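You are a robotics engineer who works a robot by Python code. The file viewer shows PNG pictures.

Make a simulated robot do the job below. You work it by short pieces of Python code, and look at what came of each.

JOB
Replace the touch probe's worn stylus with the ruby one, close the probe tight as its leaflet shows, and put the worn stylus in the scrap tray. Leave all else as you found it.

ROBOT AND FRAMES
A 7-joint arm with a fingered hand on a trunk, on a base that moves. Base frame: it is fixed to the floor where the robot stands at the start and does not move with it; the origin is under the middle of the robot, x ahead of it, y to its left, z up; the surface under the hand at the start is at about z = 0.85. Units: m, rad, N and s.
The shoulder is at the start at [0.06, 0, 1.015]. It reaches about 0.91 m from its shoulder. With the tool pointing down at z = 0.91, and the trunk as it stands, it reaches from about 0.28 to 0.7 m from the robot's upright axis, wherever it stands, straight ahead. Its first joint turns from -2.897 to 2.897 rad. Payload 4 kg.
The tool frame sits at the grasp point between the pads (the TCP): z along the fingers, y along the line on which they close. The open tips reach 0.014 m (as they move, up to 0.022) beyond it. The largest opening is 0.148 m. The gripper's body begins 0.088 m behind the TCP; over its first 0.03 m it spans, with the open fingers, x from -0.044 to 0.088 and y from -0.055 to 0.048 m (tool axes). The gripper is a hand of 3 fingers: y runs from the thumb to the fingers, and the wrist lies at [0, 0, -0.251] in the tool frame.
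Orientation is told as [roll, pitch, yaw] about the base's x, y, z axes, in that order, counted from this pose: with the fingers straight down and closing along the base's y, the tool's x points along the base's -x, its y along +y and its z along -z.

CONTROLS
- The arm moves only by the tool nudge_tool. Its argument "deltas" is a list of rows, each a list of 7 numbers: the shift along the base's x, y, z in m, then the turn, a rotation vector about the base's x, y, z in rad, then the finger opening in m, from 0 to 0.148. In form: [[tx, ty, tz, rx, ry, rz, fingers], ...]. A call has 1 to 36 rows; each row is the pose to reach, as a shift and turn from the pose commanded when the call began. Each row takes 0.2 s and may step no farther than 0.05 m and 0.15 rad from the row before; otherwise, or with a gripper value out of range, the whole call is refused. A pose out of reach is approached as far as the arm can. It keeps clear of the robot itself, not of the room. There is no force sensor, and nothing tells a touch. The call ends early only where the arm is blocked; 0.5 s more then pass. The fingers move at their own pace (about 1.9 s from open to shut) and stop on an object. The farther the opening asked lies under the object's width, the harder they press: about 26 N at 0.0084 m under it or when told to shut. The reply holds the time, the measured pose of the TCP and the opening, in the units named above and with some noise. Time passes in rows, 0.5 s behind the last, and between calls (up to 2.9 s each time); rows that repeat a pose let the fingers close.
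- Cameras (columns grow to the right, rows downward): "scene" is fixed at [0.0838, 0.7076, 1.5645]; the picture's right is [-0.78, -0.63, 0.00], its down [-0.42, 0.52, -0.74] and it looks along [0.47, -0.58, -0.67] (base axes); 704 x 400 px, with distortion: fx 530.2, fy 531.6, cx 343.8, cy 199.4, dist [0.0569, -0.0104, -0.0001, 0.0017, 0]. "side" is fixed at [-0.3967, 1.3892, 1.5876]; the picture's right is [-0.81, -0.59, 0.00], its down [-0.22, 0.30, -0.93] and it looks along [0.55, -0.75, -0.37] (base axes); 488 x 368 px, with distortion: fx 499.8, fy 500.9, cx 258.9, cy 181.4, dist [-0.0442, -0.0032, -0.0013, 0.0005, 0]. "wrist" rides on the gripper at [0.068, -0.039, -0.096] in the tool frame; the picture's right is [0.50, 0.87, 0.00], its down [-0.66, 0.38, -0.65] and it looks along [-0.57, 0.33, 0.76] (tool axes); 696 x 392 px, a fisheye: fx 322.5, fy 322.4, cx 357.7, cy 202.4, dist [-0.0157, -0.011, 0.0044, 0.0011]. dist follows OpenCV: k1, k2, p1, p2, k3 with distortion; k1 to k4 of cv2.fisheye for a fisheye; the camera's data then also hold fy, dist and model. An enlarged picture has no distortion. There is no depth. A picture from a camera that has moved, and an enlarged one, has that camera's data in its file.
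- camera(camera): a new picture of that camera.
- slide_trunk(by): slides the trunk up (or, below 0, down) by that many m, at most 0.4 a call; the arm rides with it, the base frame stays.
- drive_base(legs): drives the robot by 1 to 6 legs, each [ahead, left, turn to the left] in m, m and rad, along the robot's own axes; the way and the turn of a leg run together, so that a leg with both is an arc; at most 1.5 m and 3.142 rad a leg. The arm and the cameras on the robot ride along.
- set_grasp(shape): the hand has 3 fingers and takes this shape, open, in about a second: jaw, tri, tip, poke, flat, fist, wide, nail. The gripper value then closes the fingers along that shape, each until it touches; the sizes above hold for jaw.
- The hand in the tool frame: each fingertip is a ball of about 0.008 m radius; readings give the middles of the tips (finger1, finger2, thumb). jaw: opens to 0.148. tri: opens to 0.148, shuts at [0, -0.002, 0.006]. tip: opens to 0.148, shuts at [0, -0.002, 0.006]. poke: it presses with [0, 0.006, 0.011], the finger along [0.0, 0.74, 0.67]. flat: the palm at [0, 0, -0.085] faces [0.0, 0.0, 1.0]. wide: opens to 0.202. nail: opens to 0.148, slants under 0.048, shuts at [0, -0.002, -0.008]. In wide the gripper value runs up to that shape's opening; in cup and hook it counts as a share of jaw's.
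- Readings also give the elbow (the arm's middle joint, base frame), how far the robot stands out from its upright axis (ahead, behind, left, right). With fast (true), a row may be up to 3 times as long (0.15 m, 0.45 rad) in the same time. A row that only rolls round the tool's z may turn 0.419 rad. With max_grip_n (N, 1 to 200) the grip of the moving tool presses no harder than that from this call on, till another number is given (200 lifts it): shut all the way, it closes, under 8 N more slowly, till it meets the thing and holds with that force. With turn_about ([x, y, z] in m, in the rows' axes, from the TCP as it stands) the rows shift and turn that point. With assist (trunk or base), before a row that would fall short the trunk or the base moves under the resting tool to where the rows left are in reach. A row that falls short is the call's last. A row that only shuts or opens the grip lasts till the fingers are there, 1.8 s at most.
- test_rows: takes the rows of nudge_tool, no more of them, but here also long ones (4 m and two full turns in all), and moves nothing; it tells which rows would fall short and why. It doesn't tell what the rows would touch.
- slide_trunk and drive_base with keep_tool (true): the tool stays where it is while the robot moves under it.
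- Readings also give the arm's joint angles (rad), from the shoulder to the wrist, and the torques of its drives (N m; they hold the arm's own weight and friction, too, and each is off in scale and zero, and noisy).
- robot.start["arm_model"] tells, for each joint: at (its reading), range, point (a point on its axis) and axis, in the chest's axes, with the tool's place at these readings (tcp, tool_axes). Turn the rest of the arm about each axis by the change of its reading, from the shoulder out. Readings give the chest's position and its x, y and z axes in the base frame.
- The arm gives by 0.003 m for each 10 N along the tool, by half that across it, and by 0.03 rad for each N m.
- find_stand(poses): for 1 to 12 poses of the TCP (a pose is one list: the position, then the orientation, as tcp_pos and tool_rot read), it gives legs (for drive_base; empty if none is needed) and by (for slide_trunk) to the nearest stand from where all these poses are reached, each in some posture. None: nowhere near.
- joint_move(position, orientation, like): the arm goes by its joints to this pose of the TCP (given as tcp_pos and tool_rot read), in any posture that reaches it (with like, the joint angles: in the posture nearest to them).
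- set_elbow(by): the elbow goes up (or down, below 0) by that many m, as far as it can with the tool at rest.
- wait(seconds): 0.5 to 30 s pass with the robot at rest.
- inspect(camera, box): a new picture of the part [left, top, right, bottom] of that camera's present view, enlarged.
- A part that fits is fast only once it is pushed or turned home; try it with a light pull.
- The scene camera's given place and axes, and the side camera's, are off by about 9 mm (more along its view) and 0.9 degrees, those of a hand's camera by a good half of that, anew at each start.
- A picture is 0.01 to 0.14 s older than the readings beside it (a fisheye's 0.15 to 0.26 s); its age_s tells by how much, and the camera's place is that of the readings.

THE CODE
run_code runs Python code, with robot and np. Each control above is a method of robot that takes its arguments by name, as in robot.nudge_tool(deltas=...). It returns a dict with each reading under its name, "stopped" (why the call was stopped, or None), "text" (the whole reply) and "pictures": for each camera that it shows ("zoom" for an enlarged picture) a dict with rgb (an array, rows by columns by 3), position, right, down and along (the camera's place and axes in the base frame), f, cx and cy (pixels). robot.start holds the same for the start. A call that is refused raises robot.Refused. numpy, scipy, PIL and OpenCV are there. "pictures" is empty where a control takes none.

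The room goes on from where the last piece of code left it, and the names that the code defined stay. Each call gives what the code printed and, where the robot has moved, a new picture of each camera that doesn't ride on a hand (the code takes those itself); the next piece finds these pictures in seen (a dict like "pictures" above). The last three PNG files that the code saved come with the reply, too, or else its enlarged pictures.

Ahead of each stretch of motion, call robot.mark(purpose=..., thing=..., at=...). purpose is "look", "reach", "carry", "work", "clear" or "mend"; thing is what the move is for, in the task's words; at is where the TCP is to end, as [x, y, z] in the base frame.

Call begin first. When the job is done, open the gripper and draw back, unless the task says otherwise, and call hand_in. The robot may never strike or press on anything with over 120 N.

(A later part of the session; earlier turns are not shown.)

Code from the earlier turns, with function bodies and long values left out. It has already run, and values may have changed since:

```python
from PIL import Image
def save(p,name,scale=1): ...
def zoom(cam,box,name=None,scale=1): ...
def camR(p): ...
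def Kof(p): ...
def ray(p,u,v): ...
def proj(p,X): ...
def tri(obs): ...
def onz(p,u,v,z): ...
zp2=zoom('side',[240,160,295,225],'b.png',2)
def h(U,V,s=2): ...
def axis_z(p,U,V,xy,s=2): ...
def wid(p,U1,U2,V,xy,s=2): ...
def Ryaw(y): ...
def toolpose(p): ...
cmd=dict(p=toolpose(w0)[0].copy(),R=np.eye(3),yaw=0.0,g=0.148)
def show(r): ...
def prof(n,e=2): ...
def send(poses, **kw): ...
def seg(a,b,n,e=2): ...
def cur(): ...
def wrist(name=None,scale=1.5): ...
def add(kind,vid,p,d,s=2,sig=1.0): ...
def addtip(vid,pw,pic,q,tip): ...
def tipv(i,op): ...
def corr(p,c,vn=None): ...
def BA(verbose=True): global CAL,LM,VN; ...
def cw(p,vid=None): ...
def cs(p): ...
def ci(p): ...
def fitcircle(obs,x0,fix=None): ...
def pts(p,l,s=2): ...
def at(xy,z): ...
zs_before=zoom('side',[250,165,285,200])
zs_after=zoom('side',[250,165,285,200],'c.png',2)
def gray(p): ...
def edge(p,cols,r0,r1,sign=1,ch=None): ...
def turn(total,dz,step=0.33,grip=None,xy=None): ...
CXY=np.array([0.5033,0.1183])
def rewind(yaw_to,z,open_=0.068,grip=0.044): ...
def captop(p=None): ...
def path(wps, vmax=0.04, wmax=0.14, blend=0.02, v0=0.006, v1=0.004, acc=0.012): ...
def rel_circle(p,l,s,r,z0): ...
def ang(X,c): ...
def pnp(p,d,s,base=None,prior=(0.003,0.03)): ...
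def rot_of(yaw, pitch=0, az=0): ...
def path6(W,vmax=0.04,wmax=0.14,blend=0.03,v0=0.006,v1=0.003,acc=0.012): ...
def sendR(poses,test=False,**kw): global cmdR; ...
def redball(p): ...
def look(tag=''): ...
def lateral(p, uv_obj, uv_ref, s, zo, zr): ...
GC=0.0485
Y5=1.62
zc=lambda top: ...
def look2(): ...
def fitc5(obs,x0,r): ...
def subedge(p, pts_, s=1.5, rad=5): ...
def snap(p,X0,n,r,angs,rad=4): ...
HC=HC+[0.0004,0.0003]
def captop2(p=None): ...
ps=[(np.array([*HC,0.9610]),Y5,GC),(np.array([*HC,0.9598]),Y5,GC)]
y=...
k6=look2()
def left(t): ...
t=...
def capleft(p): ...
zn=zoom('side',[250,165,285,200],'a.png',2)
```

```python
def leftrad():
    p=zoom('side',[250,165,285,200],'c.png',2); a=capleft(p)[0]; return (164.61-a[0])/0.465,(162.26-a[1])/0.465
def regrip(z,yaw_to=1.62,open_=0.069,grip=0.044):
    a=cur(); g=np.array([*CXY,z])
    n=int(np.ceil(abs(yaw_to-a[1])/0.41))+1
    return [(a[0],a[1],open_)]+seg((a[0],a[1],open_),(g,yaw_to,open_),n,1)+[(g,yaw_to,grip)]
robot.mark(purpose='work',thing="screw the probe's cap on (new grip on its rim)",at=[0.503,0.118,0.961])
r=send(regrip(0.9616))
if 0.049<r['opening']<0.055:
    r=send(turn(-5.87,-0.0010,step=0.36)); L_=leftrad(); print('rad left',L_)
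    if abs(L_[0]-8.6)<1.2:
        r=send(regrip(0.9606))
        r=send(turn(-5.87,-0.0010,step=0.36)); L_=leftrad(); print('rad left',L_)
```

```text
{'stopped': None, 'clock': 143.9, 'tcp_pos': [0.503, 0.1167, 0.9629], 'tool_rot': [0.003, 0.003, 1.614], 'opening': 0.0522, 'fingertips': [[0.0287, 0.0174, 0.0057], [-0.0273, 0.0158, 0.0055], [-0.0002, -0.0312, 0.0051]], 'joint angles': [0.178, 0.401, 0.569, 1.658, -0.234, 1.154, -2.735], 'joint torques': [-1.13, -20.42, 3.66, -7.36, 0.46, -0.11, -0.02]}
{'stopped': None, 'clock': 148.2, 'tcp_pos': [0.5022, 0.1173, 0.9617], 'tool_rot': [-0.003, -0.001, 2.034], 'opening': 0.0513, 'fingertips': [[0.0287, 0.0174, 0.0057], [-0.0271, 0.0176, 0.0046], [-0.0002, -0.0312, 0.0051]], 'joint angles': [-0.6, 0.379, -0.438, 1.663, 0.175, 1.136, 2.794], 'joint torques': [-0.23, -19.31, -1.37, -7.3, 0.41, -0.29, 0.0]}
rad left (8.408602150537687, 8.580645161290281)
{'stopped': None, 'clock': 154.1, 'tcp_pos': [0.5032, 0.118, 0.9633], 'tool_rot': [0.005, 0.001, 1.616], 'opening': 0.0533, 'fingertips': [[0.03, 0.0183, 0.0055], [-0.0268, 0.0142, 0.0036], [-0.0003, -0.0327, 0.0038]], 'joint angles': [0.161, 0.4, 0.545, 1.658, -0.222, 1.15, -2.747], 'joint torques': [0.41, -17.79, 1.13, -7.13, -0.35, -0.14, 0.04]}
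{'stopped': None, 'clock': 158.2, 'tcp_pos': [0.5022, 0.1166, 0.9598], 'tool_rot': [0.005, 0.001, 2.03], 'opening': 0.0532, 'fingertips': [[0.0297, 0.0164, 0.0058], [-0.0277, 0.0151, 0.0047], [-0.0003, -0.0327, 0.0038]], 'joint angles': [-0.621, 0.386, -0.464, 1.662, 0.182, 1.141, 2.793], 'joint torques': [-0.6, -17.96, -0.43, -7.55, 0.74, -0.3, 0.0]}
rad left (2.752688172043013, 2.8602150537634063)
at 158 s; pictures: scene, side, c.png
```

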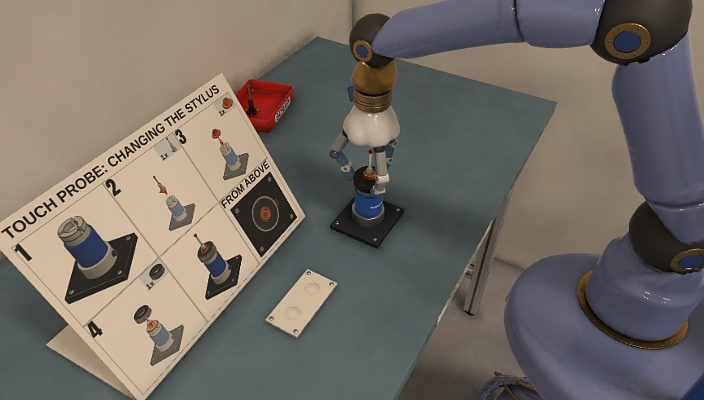

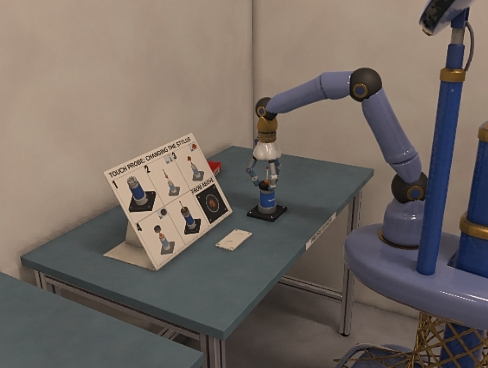

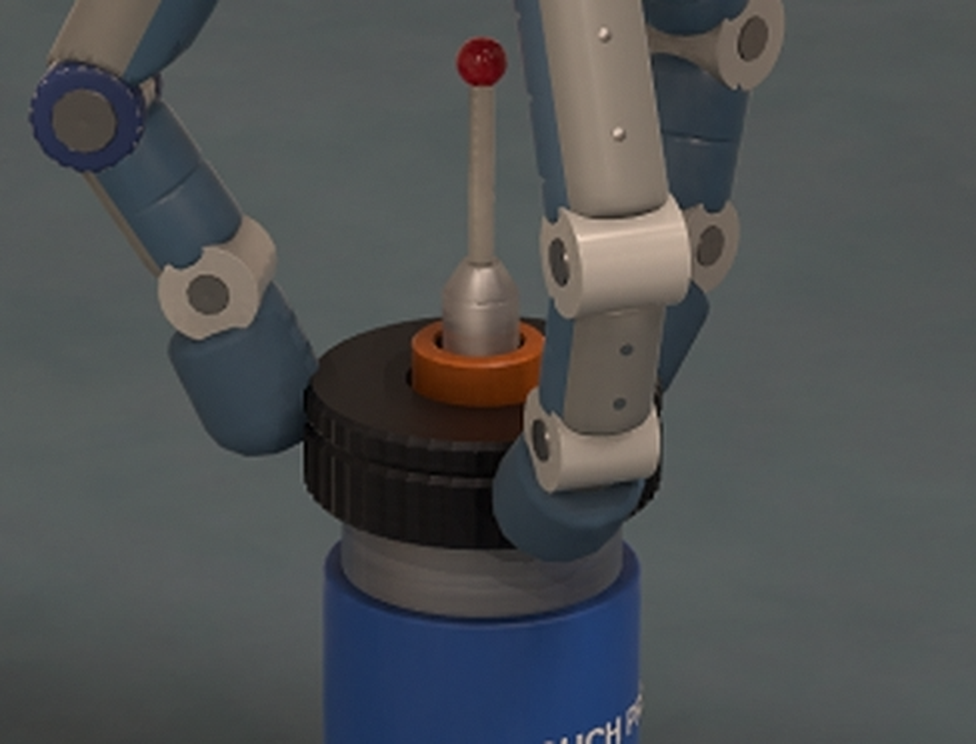

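```python
robot.mark(purpose='work',thing="tighten the probe's cap",at=[0.503,0.118,0.959])
r=send(regrip(0.9598,yaw_to=0.2))
r=send(turn(-2.55,-0.0004,step=0.33)); print('rad left',leftrad())
for k in range(5):
    r=send(turn(-0.2,0,step=0.2)); tq=r['joint torques'][6]; print('yaw',round(cmd['yaw'],2),'torque',tq,'rad left',leftrad())
    if abs(tq)>0.25: break
z=zoom('wrist',[260,60,470,270],'a.png',1.5)
```

```text
{'stopped': None, 'clock': 163.1, 'tcp_pos': [0.5029, 0.1188, 0.9603], 'tool_rot': [0.004, 0.0, 0.201], 'opening': 0.0531, 'fingertips': [[0.0289, 0.0172, 0.0045], [-0.0256, 0.015, 0.0034], [-0.0003, -0.0329, 0.0048]], 'joint angles': [-0.009, 0.368, 0.316, 1.663, -0.12, 1.129, -1.414], 'joint torques': [-0.7, -19.83, 1.96, -7.22, 0.36, -0.26, 0.07]}
{'stopped': None, 'clock': 165.5, 'tcp_pos': [0.5031, 0.1156, 0.9595], 'tool_rot': [0.004, 0.0, -2.358], 'opening': 0.0528, 'fingertips': [[0.027, 0.0171, 0.004], [-0.0274, 0.0148, 0.004], [-0.0002, -0.0326, 0.005]], 'joint angles': [-0.349, 0.353, -0.115, 1.67, 0.04, 1.119, 1.011], 'joint torques': [-1.81, -20.12, 2.23, -8.77, 1.46, -0.9, 0.08]}
rad left (0.3440860215054301, 0.344086021505369)
{'stopped': None, 'clock': 166.4, 'tcp_pos': [0.5028, 0.1155, 0.9595], 'tool_rot': [0.003, -0.001, -2.559], 'opening': 0.0529, 'fingertips': [[0.0287, 0.0163, 0.0041], [-0.0274, 0.0148, 0.004], [-0.0002, -0.0326, 0.005]], 'joint angles': [-0.375, 0.354, -0.148, 1.67, 0.054, 1.121, 1.199], 'joint torques': [-1.82, -20.3, 1.65, -8.82, 1.35, -0.99, 0.09]}
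yaw -2.55 torque 0.09 rad left (0.10752688172045455, 0.15053763440858747)
{'stopped': None, 'clock': 167.1, 'tcp_pos': [0.5019, 0.1149, 0.9603], 'tool_rot': [0.001, 0.002, -2.754], 'opening': 0.0529, 'fingertips': [[0.0278, 0.0165, 0.0045], [-0.0268, 0.016, 0.0037], [-0.0002, -0.0326, 0.005]], 'joint angles': [-0.401, 0.354, -0.182, 1.674, 0.066, 1.119, 1.386], 'joint torques': [-1.88, -19.94, 1.22, -8.76, 1.26, -0.87, 0.07]}
yaw -2.75 torque 0.07 rad left (13.698924731182805, 6.5591397849462)
{'stopped': None, 'clock': 167.8, 'tcp_pos': [0.5016, 0.1153, 0.9602], 'tool_rot': [0.006, -0.005, -2.953], 'opening': 0.0531, 'fingertips': [[0.0278, 0.0165, 0.0045], [-0.0268, 0.016, 0.0037], [-0.0002, -0.0326, 0.005]], 'joint angles': [-0.429, 0.36, -0.215, 1.667, 0.077, 1.127, 1.576], 'joint torques': [-2.11, -19.52, 1.25, -9.36, 1.36, -1.0, 0.11]}
yaw -2.95 torque 0.11 rad left (37.82795698924732, 20.43010752688172)
{'stopped': None, 'clock': 168.5, 'tcp_pos': [0.5015, 0.1153, 0.9602], 'tool_rot': [0.002, 0.001, 3.135], 'opening': 0.0531, 'fingertips': [[0.0278, 0.0165, 0.0045], [-0.0259, 0.0159, 0.0043], [-0.0002, -0.0326, 0.005]], 'joint angles': [-0.454, 0.36, -0.248, 1.672, 0.093, 1.124, 1.758], 'joint torques': [-1.31, -20.14, 0.04, -9.54, 1.09, -1.29, 0.14]}
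yaw -3.15 torque 0.14 rad left (0.30107526881723606, -0.04301075268819404)
{'stopped': None, 'clock': 169.6, 'tcp_pos': [0.5005, 0.1163, 0.9611], 'tool_rot': [0.003, 0.0, 2.939], 'opening': 0.0529, 'fingertips': [[0.029, 0.0158, 0.005], [-0.0257, 0.0174, 0.0041], [-0.0002, -0.0326, 0.005]], 'joint angles': [-0.482, 0.361, -0.283, 1.672, 0.108, 1.126, 1.944], 'joint torques': [-0.88, -20.13, 0.69, -9.23, 1.27, -1.18, 0.26]}
yaw -3.35 torque 0.26 rad left (-0.4086021505376295, -0.08602150537638809)
at 170 s; pictures: scene, side, c.png, a.png
```

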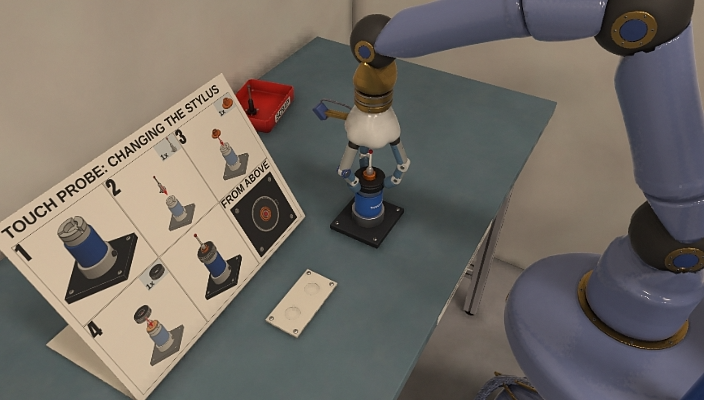

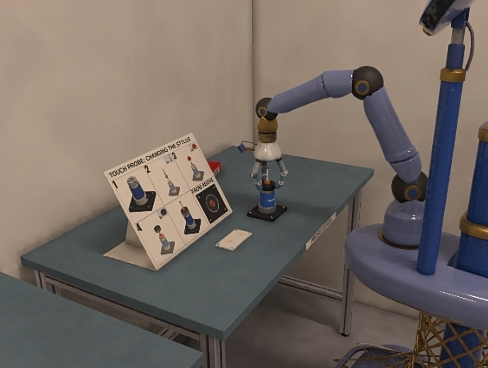

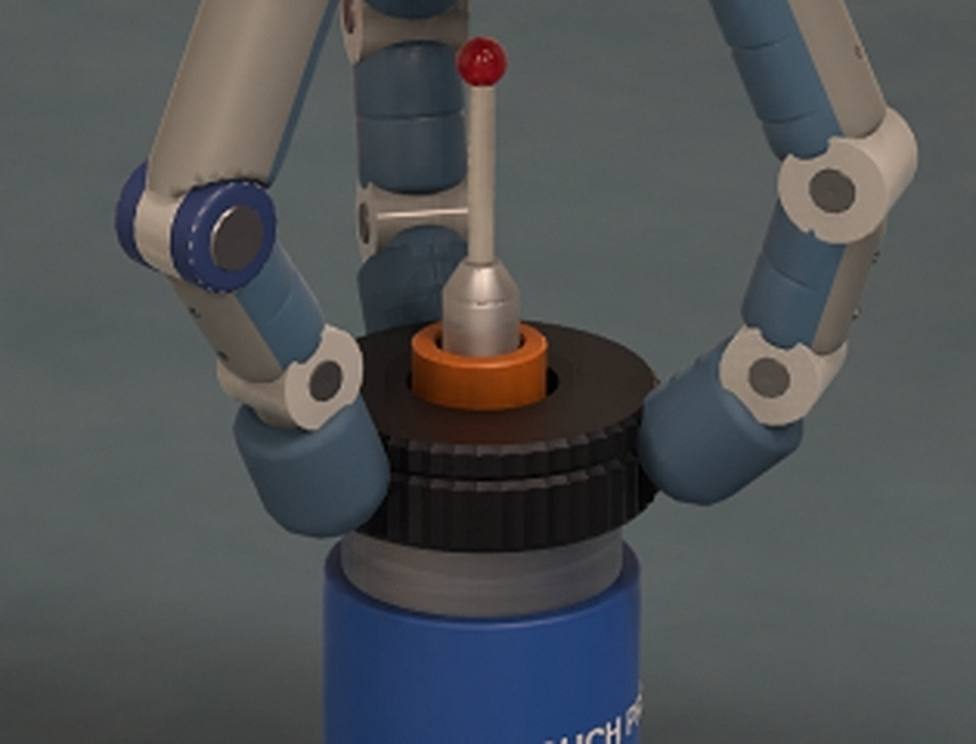

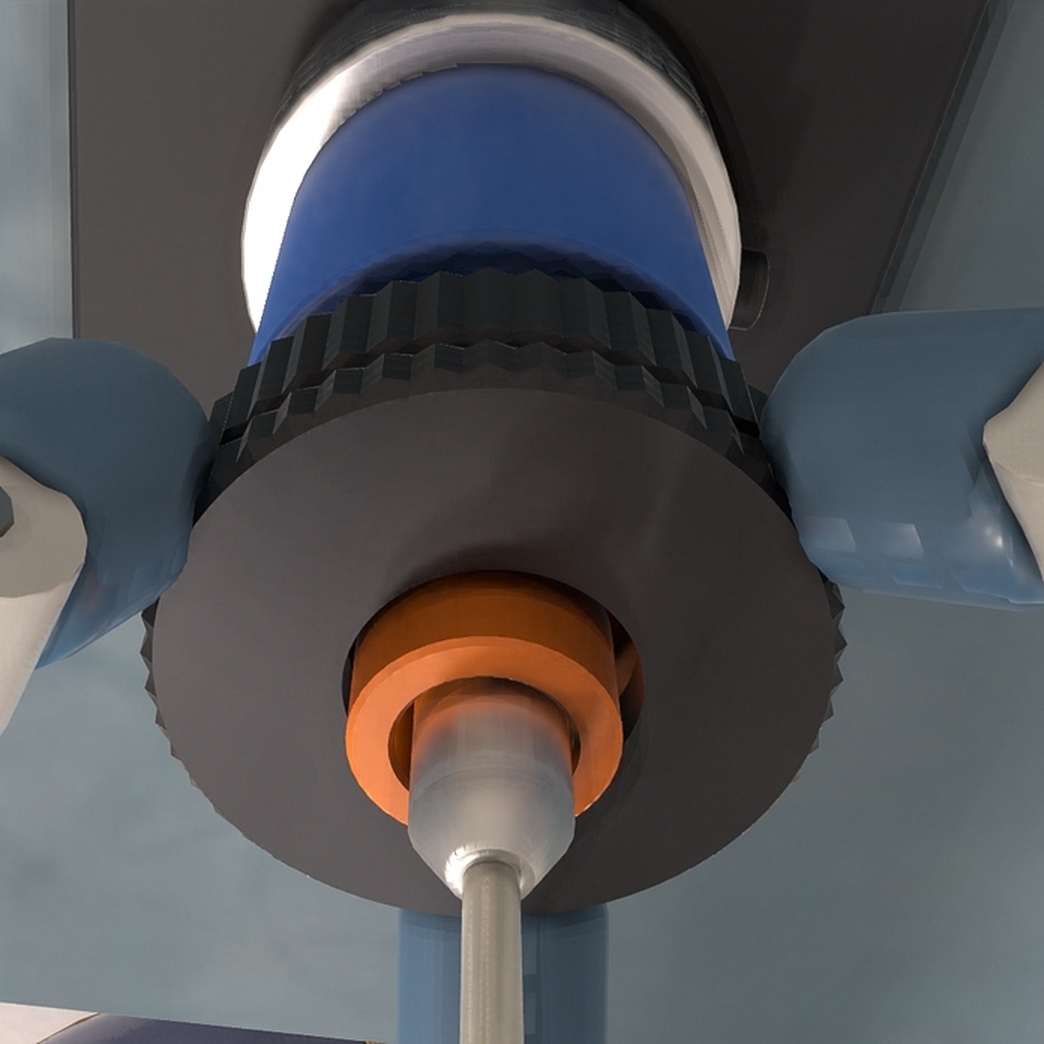

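```python
seq=[zoom('side',[256,176,280,194])]; 
for k in range(4):
    r=send(turn(-0.15,0,step=0.2)); tq=r['joint torques'][6]; seq.append(zoom('side',[256,176,280,194])); print('yaw',round(cmd['yaw'],2),'torque',tq,captop())
    if abs(tq)>0.7: break
im=np.vstack([p['rgb'][150:290,90:400] for p in seq]); Image.fromarray(np.clip(im.astype(float)*2.2,0,255).astype(np.uint8)).resize((im.shape[1]*2,im.shape[0]*2),Image.BICUBIC).save('b.png')
z=zoom('wrist',[260,60,470,270],'a.png',1.5)
```

```text
{'stopped': None, 'clock': 170.3, 'tcp_pos': [0.5005, 0.1165, 0.9611], 'tool_rot': [0.0, -0.001, 2.79], 'opening': 0.0529, 'fingertips': [[0.029, 0.0158, 0.005], [-0.0257, 0.0174, 0.0041], [-0.0002, -0.0326, 0.005]], 'joint angles': [-0.501, 0.361, -0.307, 1.674, 0.119, 1.124, 2.084], 'joint torques': [-0.88, -19.91, -0.52, -9.28, 1.08, -1.12, 0.41]}
yaw -3.5 torque 0.41 [161.49, 163.47, 165.89]
{'stopped': None, 'clock': 171.2, 'tcp_pos': [0.5005, 0.1168, 0.9611], 'tool_rot': [0.001, 0.001, 2.643], 'opening': 0.0527, 'fingertips': [[0.0287, 0.0143, 0.0047], [-0.0257, 0.0174, 0.0041], [-0.0002, -0.0326, 0.005]], 'joint angles': [-0.522, 0.367, -0.333, 1.672, 0.129, 1.127, 2.222], 'joint torques': [0.02, -20.26, -1.73, -9.44, 0.87, -1.42, 0.54]}
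yaw -3.65 torque 0.54 [161.56, 163.48, 165.95]
{'stopped': None, 'clock': 171.8, 'tcp_pos': [0.5014, 0.1166, 0.9588], 'tool_rot': [0.0, -0.001, 2.503], 'opening': 0.0527, 'fingertips': [[0.0299, 0.0152, 0.0047], [-0.0257, 0.0174, 0.0041], [-0.0002, -0.0326, 0.005]], 'joint angles': [-0.539, 0.368, -0.358, 1.672, 0.141, 1.127, 2.353], 'joint torques': [-0.6, -18.87, -1.79, -9.81, 1.11, -1.26, 0.65]}
yaw -3.8 torque 0.65 [161.4, 163.37, 166.42]
{'stopped': None, 'clock': 172.7, 'tcp_pos': [0.5016, 0.117, 0.9587], 'tool_rot': [0.006, -0.002, 2.359], 'opening': 0.0527, 'fingertips': [[0.0299, 0.0152, 0.0047], [-0.0253, 0.017, 0.0042], [-0.0002, -0.0326, 0.005]], 'joint angles': [-0.559, 0.377, -0.382, 1.663, 0.152, 1.138, 2.489], 'joint torques': [0.39, -19.76, -2.39, -9.03, 1.07, -1.33, 0.88]}
yaw -3.95 torque 0.88 [161.57, 163.43, 166.0]
at 173 s; pictures: scene, side, c.png, b.png, a.png
```

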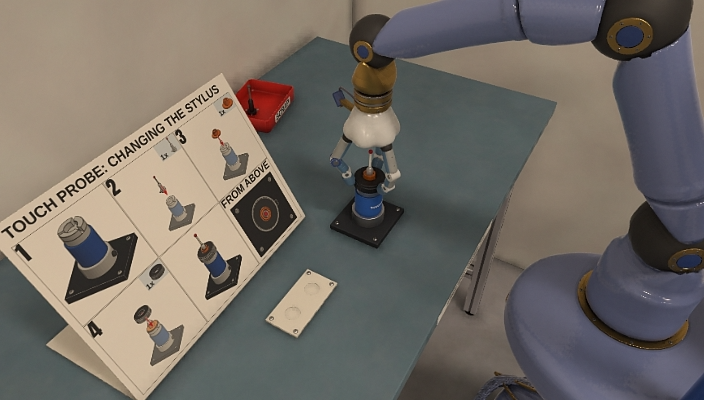

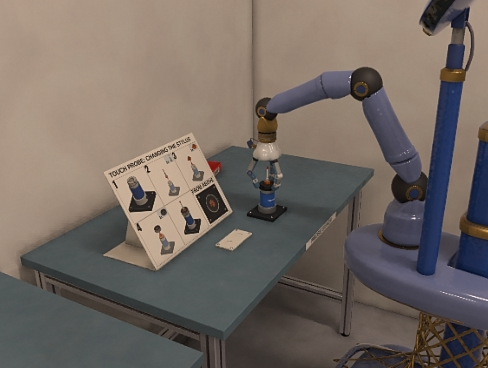

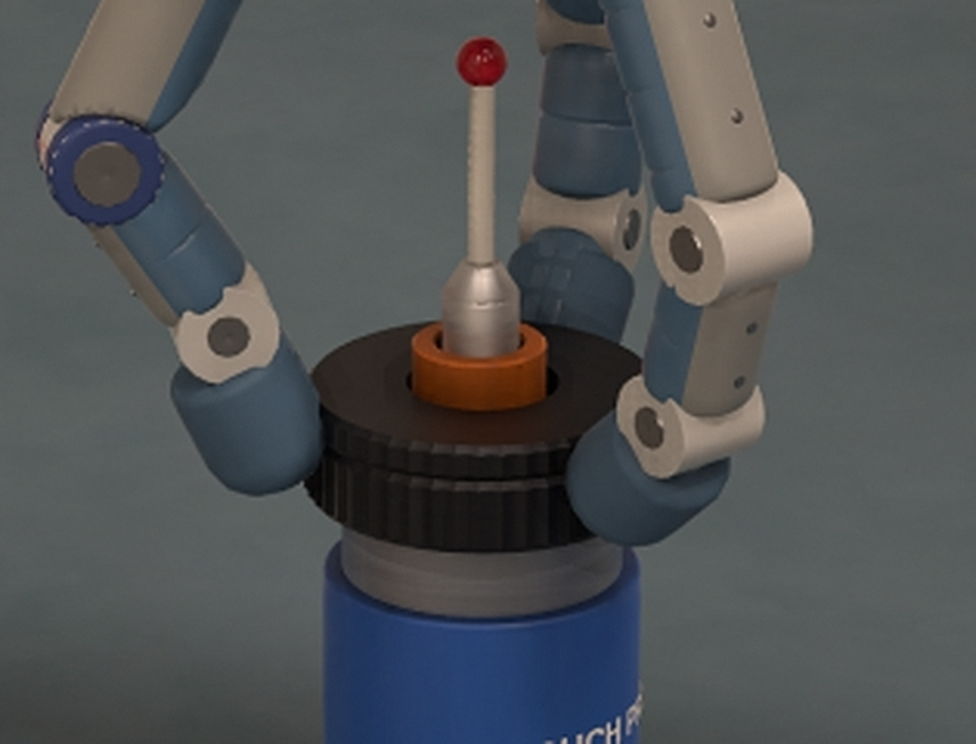

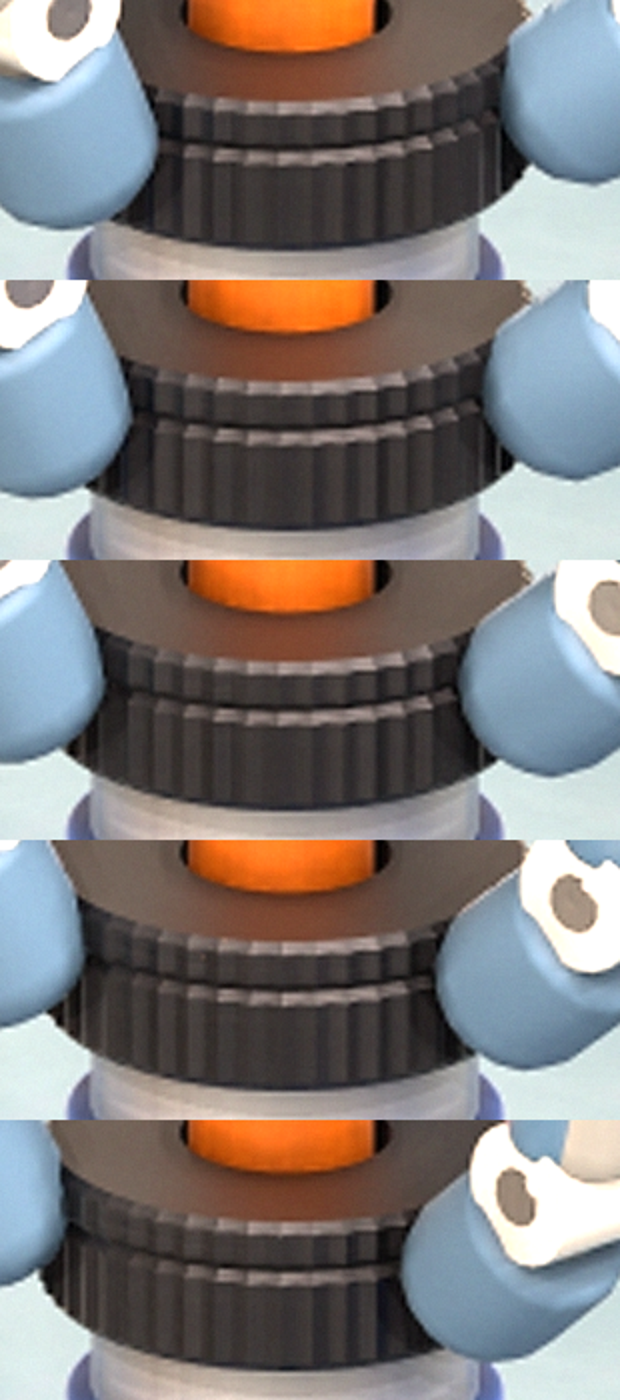

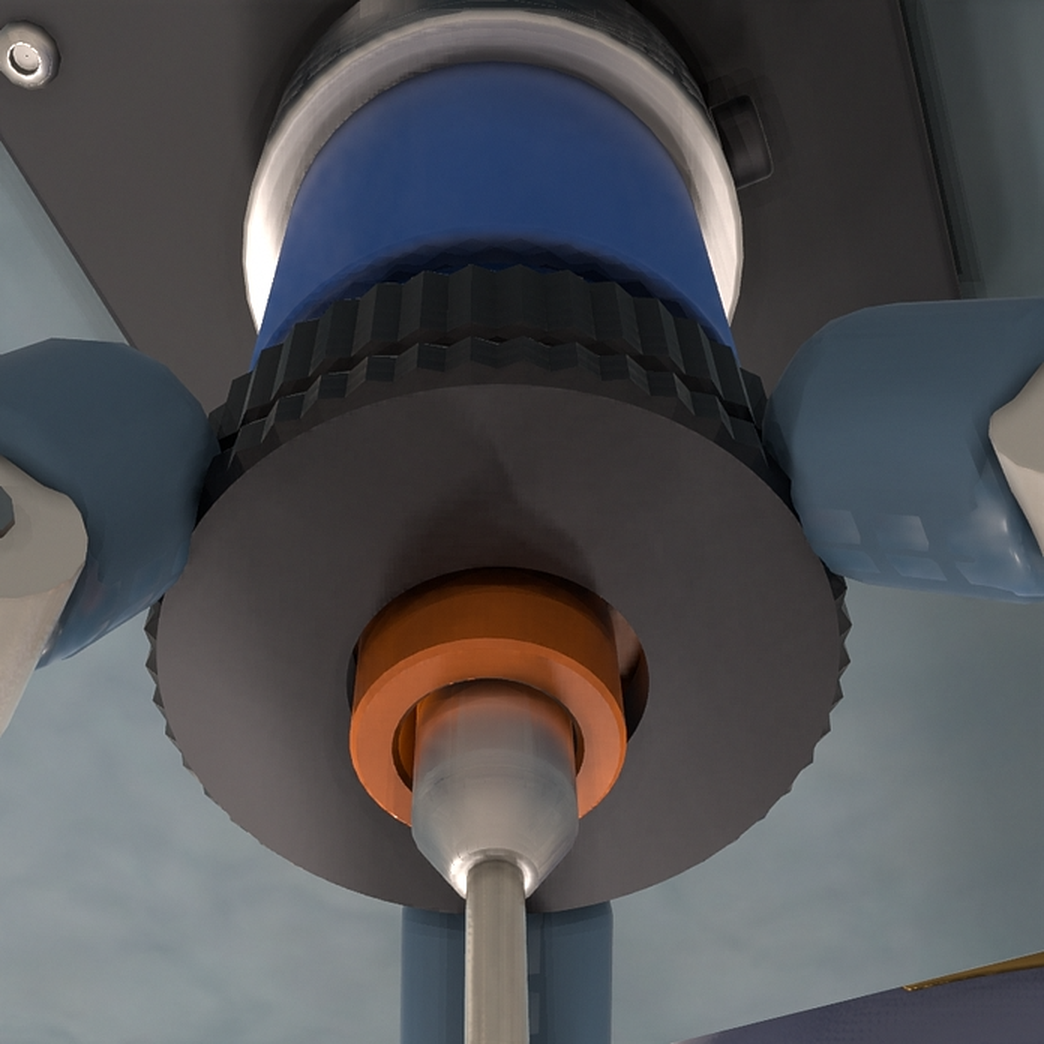

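```python
a0=zoom('side',[256,176,280,194])
r=send([(cmd['p'].copy(),cmd['yaw']-0.07,0.044)]); a1=zoom('side',[256,176,280,194]); print(captop())
robot.mark(purpose='clear',thing='closed probe',at=[0.43,0.0,1.12])
r=send([(cmd['p'].copy(),cmd['yaw'],0.075)]); a2=zoom('side',[256,176,280,194]); print(captop(),leftrad())
im=np.vstack([p['rgb'][150:290,90:400] for p in (a0,a1,a2)]); Image.fromarray(np.clip(im.astype(float)*2.2,0,255).astype(np.uint8)).resize((im.shape[1]*3,im.shape[0]*3),Image.BICUBIC).save('b.png')
```

```text
{'stopped': None, 'clock': 173.4, 'tcp_pos': [0.5008, 0.1175, 0.9602], 'tool_rot': [0.002, -0.004, 2.286], 'opening': 0.0533, 'fingertips': [[0.0299, 0.0152, 0.0047], [-0.0253, 0.017, 0.0042], [-0.0002, -0.0326, 0.005]], 'joint angles': [-0.569, 0.377, -0.394, 1.667, 0.159, 1.134, 2.555], 'joint torques': [0.16, -19.83, -2.72, -9.18, 1.04, -1.36, 0.96]}
[161.58, 163.43, 165.88]
{'stopped': None, 'clock': 175.5, 'tcp_pos': [0.5035, 0.1197, 0.9592], 'tool_rot': [-0.004, -0.001, 2.259], 'opening': 0.0748, 'fingertips': [[0.0408, 0.0223, 0.0062], [-0.0397, 0.0228, 0.006], [-0.0007, -0.0454, 0.006]], 'joint angles': [-0.571, 0.379, -0.4, 1.663, 0.164, 1.133, 2.578], 'joint torques': [-0.05, -17.29, -1.65, -5.92, 0.06, -0.14, -0.01]}
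[161.12, 159.95, 160.79] (-0.2580645161289809, -0.0645161290322605)
at 176 s; pictures: scene, side, c.png, b.png
```

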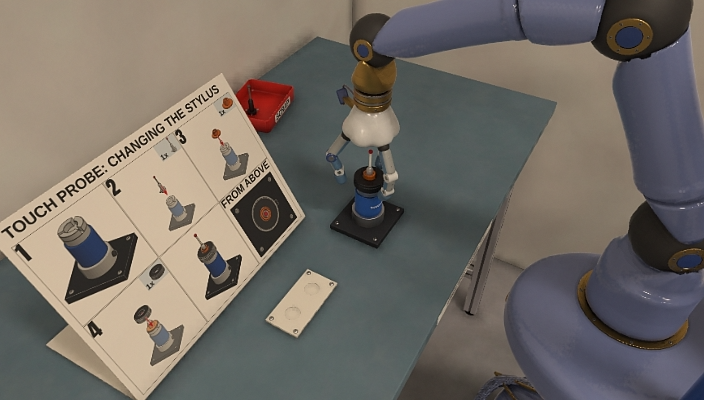

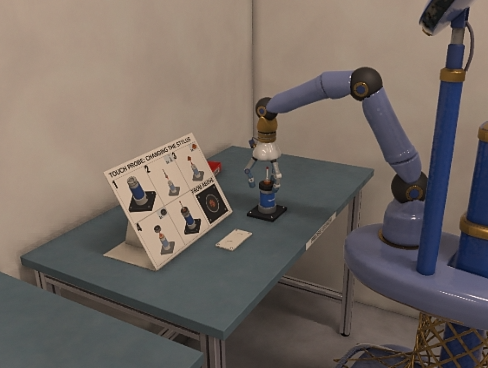

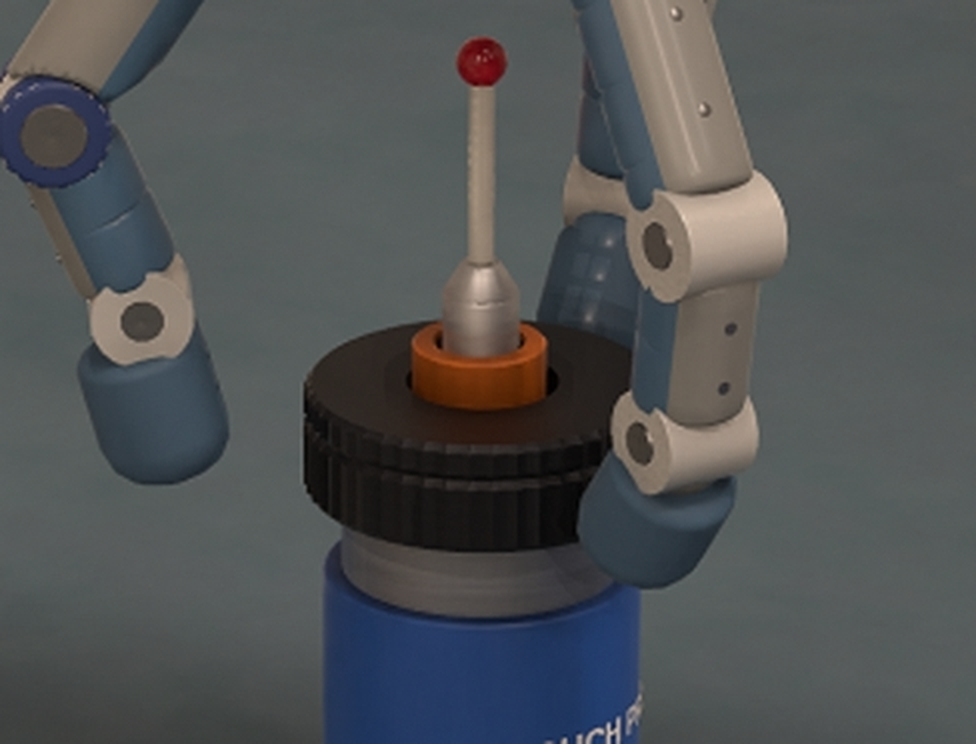

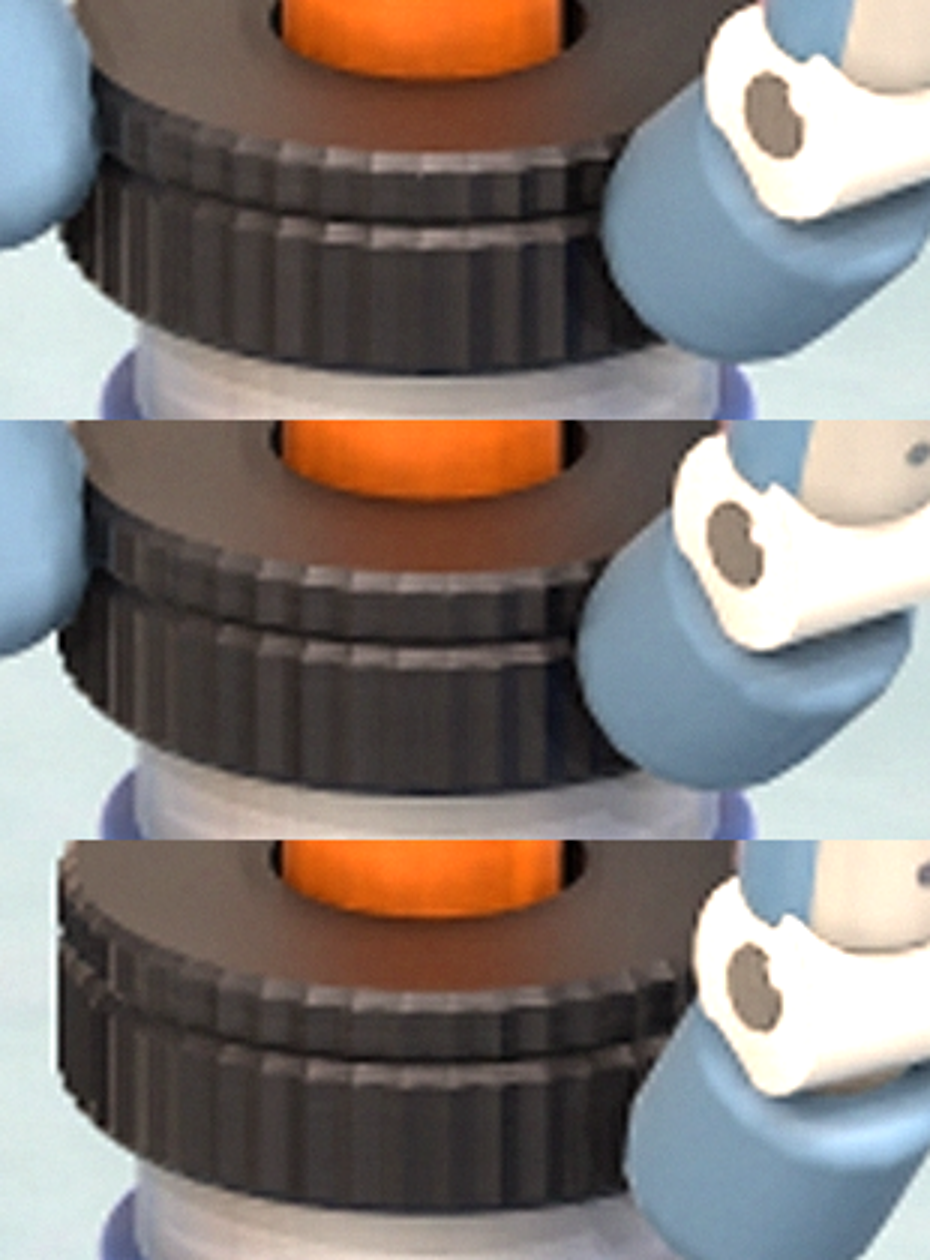

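```python
for n,p in dict(a0=a0,a1=a1,a2=a2,s0=seq[0],s1=seq[1],s2=seq[2]).items():
    print(n,p['f'],[round(float(edge(p,c,262,285,1)),2) for c in [(190,215),(215,240),(240,265)]],[round(float(edge(p,c,165,185,-1,0)),2) for c in [(220,245)]])
zn=zoom('side',[250,165,285,200])
def allm(p): return capleft(p),[round(float(edge(p,(222,240),195,210,-1,0)),2)],[round(float(edge(p,(205,215),150,170,-1)),2)]
print('orig',allm(zs_before)); print('now ',allm(zn)); print('3.07',allm(zs_after))
zf=zoom('scene',[345,155,395,205],'a.png',1.5)
```

```text
a0 7374.6 [273.7, 275.32, 275.05] [175.19]
a1 7374.6 [273.73, 275.34, 275.06] [175.24]
a2 7374.6 [273.25, 274.75, 273.96] [174.88]
s0 7374.6 [273.5, 275.14, 274.68] [174.96]
s1 7374.6 [273.57, 275.22, 274.78] [175.12]
s2 7374.6 [273.6, 275.24, 275.0] [175.17]
orig (([164.61, 162.26], [273.33, 275.32]), [203.42], [160.44])
now  (([164.71, 162.29], [273.39, 275.4]), [203.54], [160.51])
3.07 (([163.17, 160.79], [271.83, 273.9]), [201.86], [159.13])
at 176 s; pictures: a.png
```

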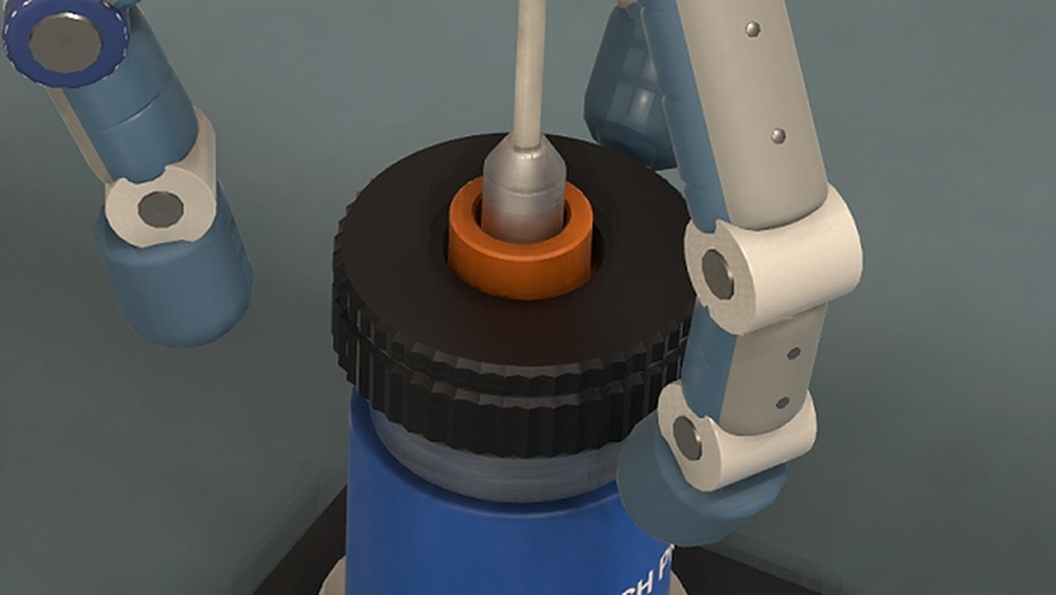

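```python
y=cmd['yaw']
ps=path([([*CXY,1.075],y,0.10),([0.42,0.0,1.11],y,0.148)],blend=0.025,v0=0.008,v1=0.004)
r=send(ps)
f1=zoom('side',[240,160,295,225]); f2=zoom('scene',[315,140,425,255],'a.png',2); f3=zoom('scene',[225,70,305,140],'b.png',1.5)
for p in (zp2,f1): print([round(float(edge(p,c,170,184,1)),2) for c in [(222,240),(240,258)]],[round(float(edge(p,c,108,126,-1)),2) for c in [(208,218),(266,276)]])
im=np.hstack([zp2['rgb'][20:220,160:325],f1['rgb'][20:220,160:325]]); Image.fromarray(im).resize((im.shape[1]*4,im.shape[0]*4),Image.BICUBIC).save('c.png')
```

```text
{'stopped': None, 'clock': 178.2, 'tcp_pos': [0.4181, -0.0007, 1.1107], 'tool_rot': [-0.004, -0.001, 2.259], 'opening': 0.1403, 'fingertips': [[0.071, 0.0417, 0.0058], [-0.0717, 0.0412, 0.006], [-0.0001, -0.0805, 0.0051]], 'joint angles': [-0.483, -0.005, -0.489, 1.658, 0.002, 1.489, 2.447], 'joint torques': [-0.2, -8.97, 0.01, -6.77, 0.04, -0.05, 0.03]}
[176.38, 176.73] [117.58, 117.6]
[176.41, 176.77] [117.65, 117.61]
at 178 s; pictures: scene, side, a.png, b.png, c.png
```

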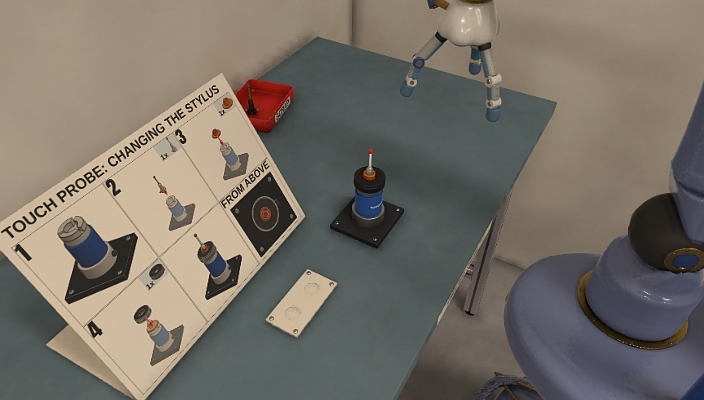

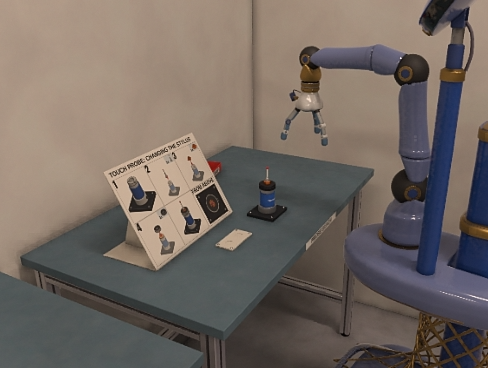

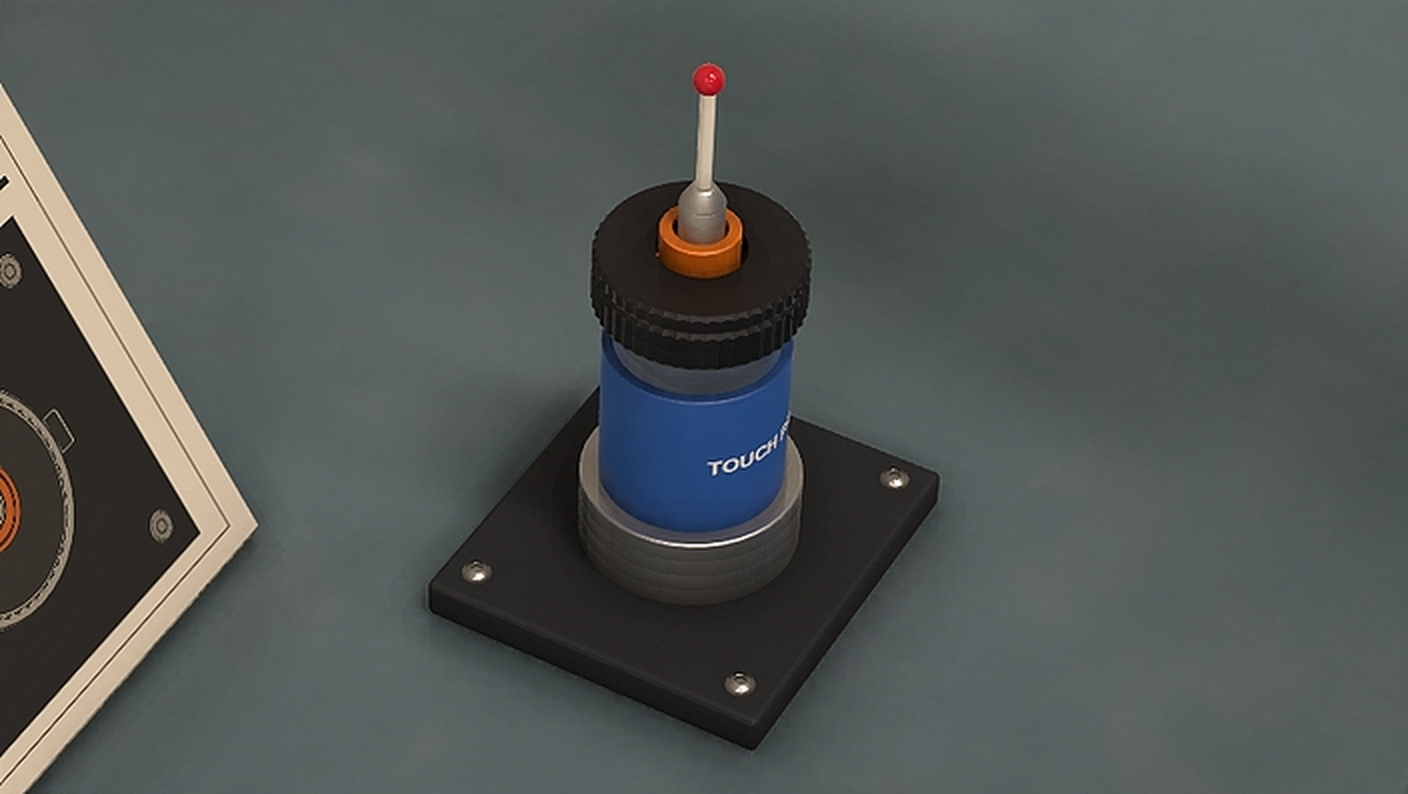

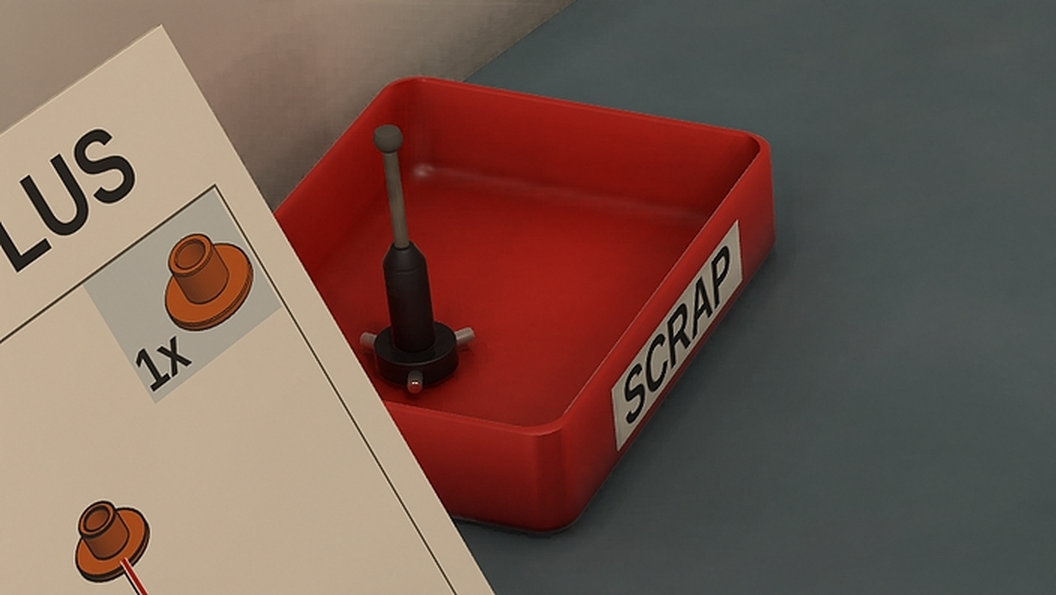

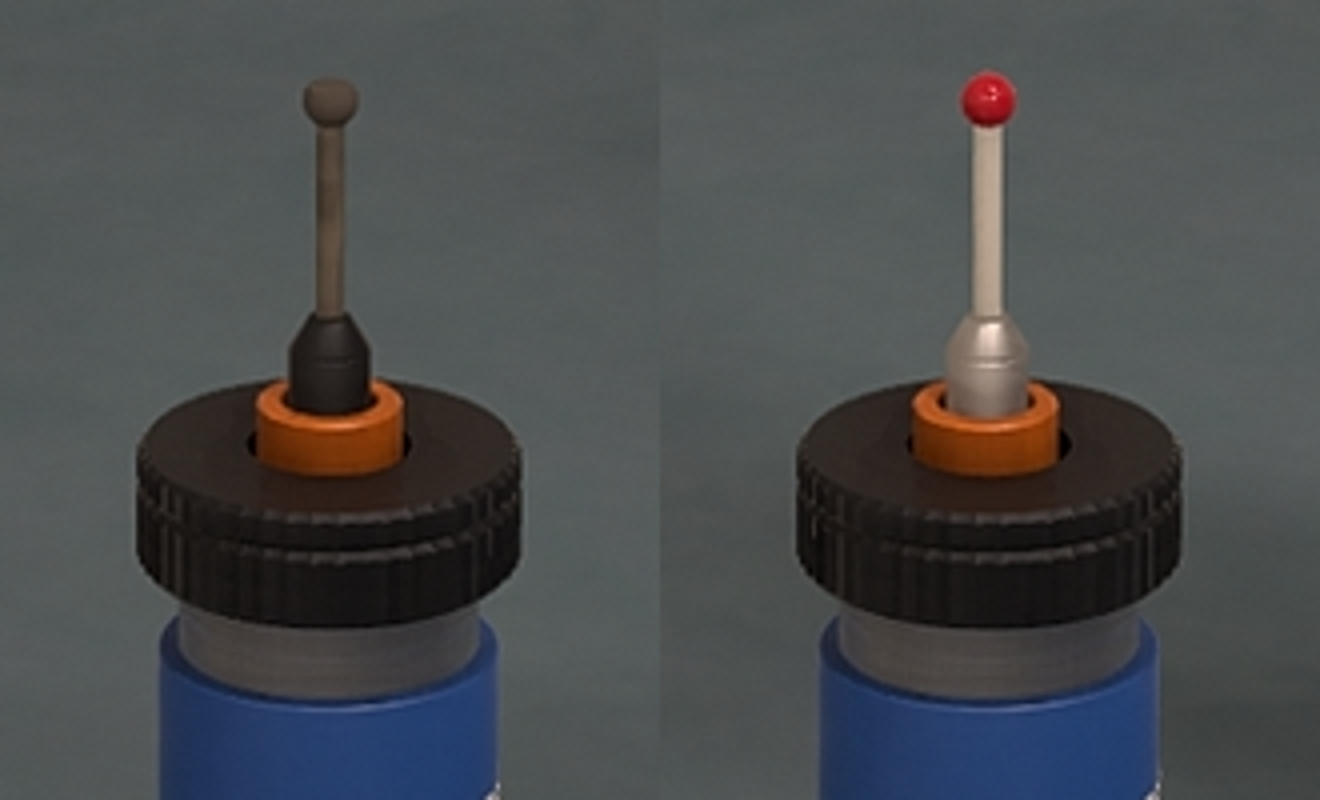

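Request:
hand_in()

```text
Handed in.
```

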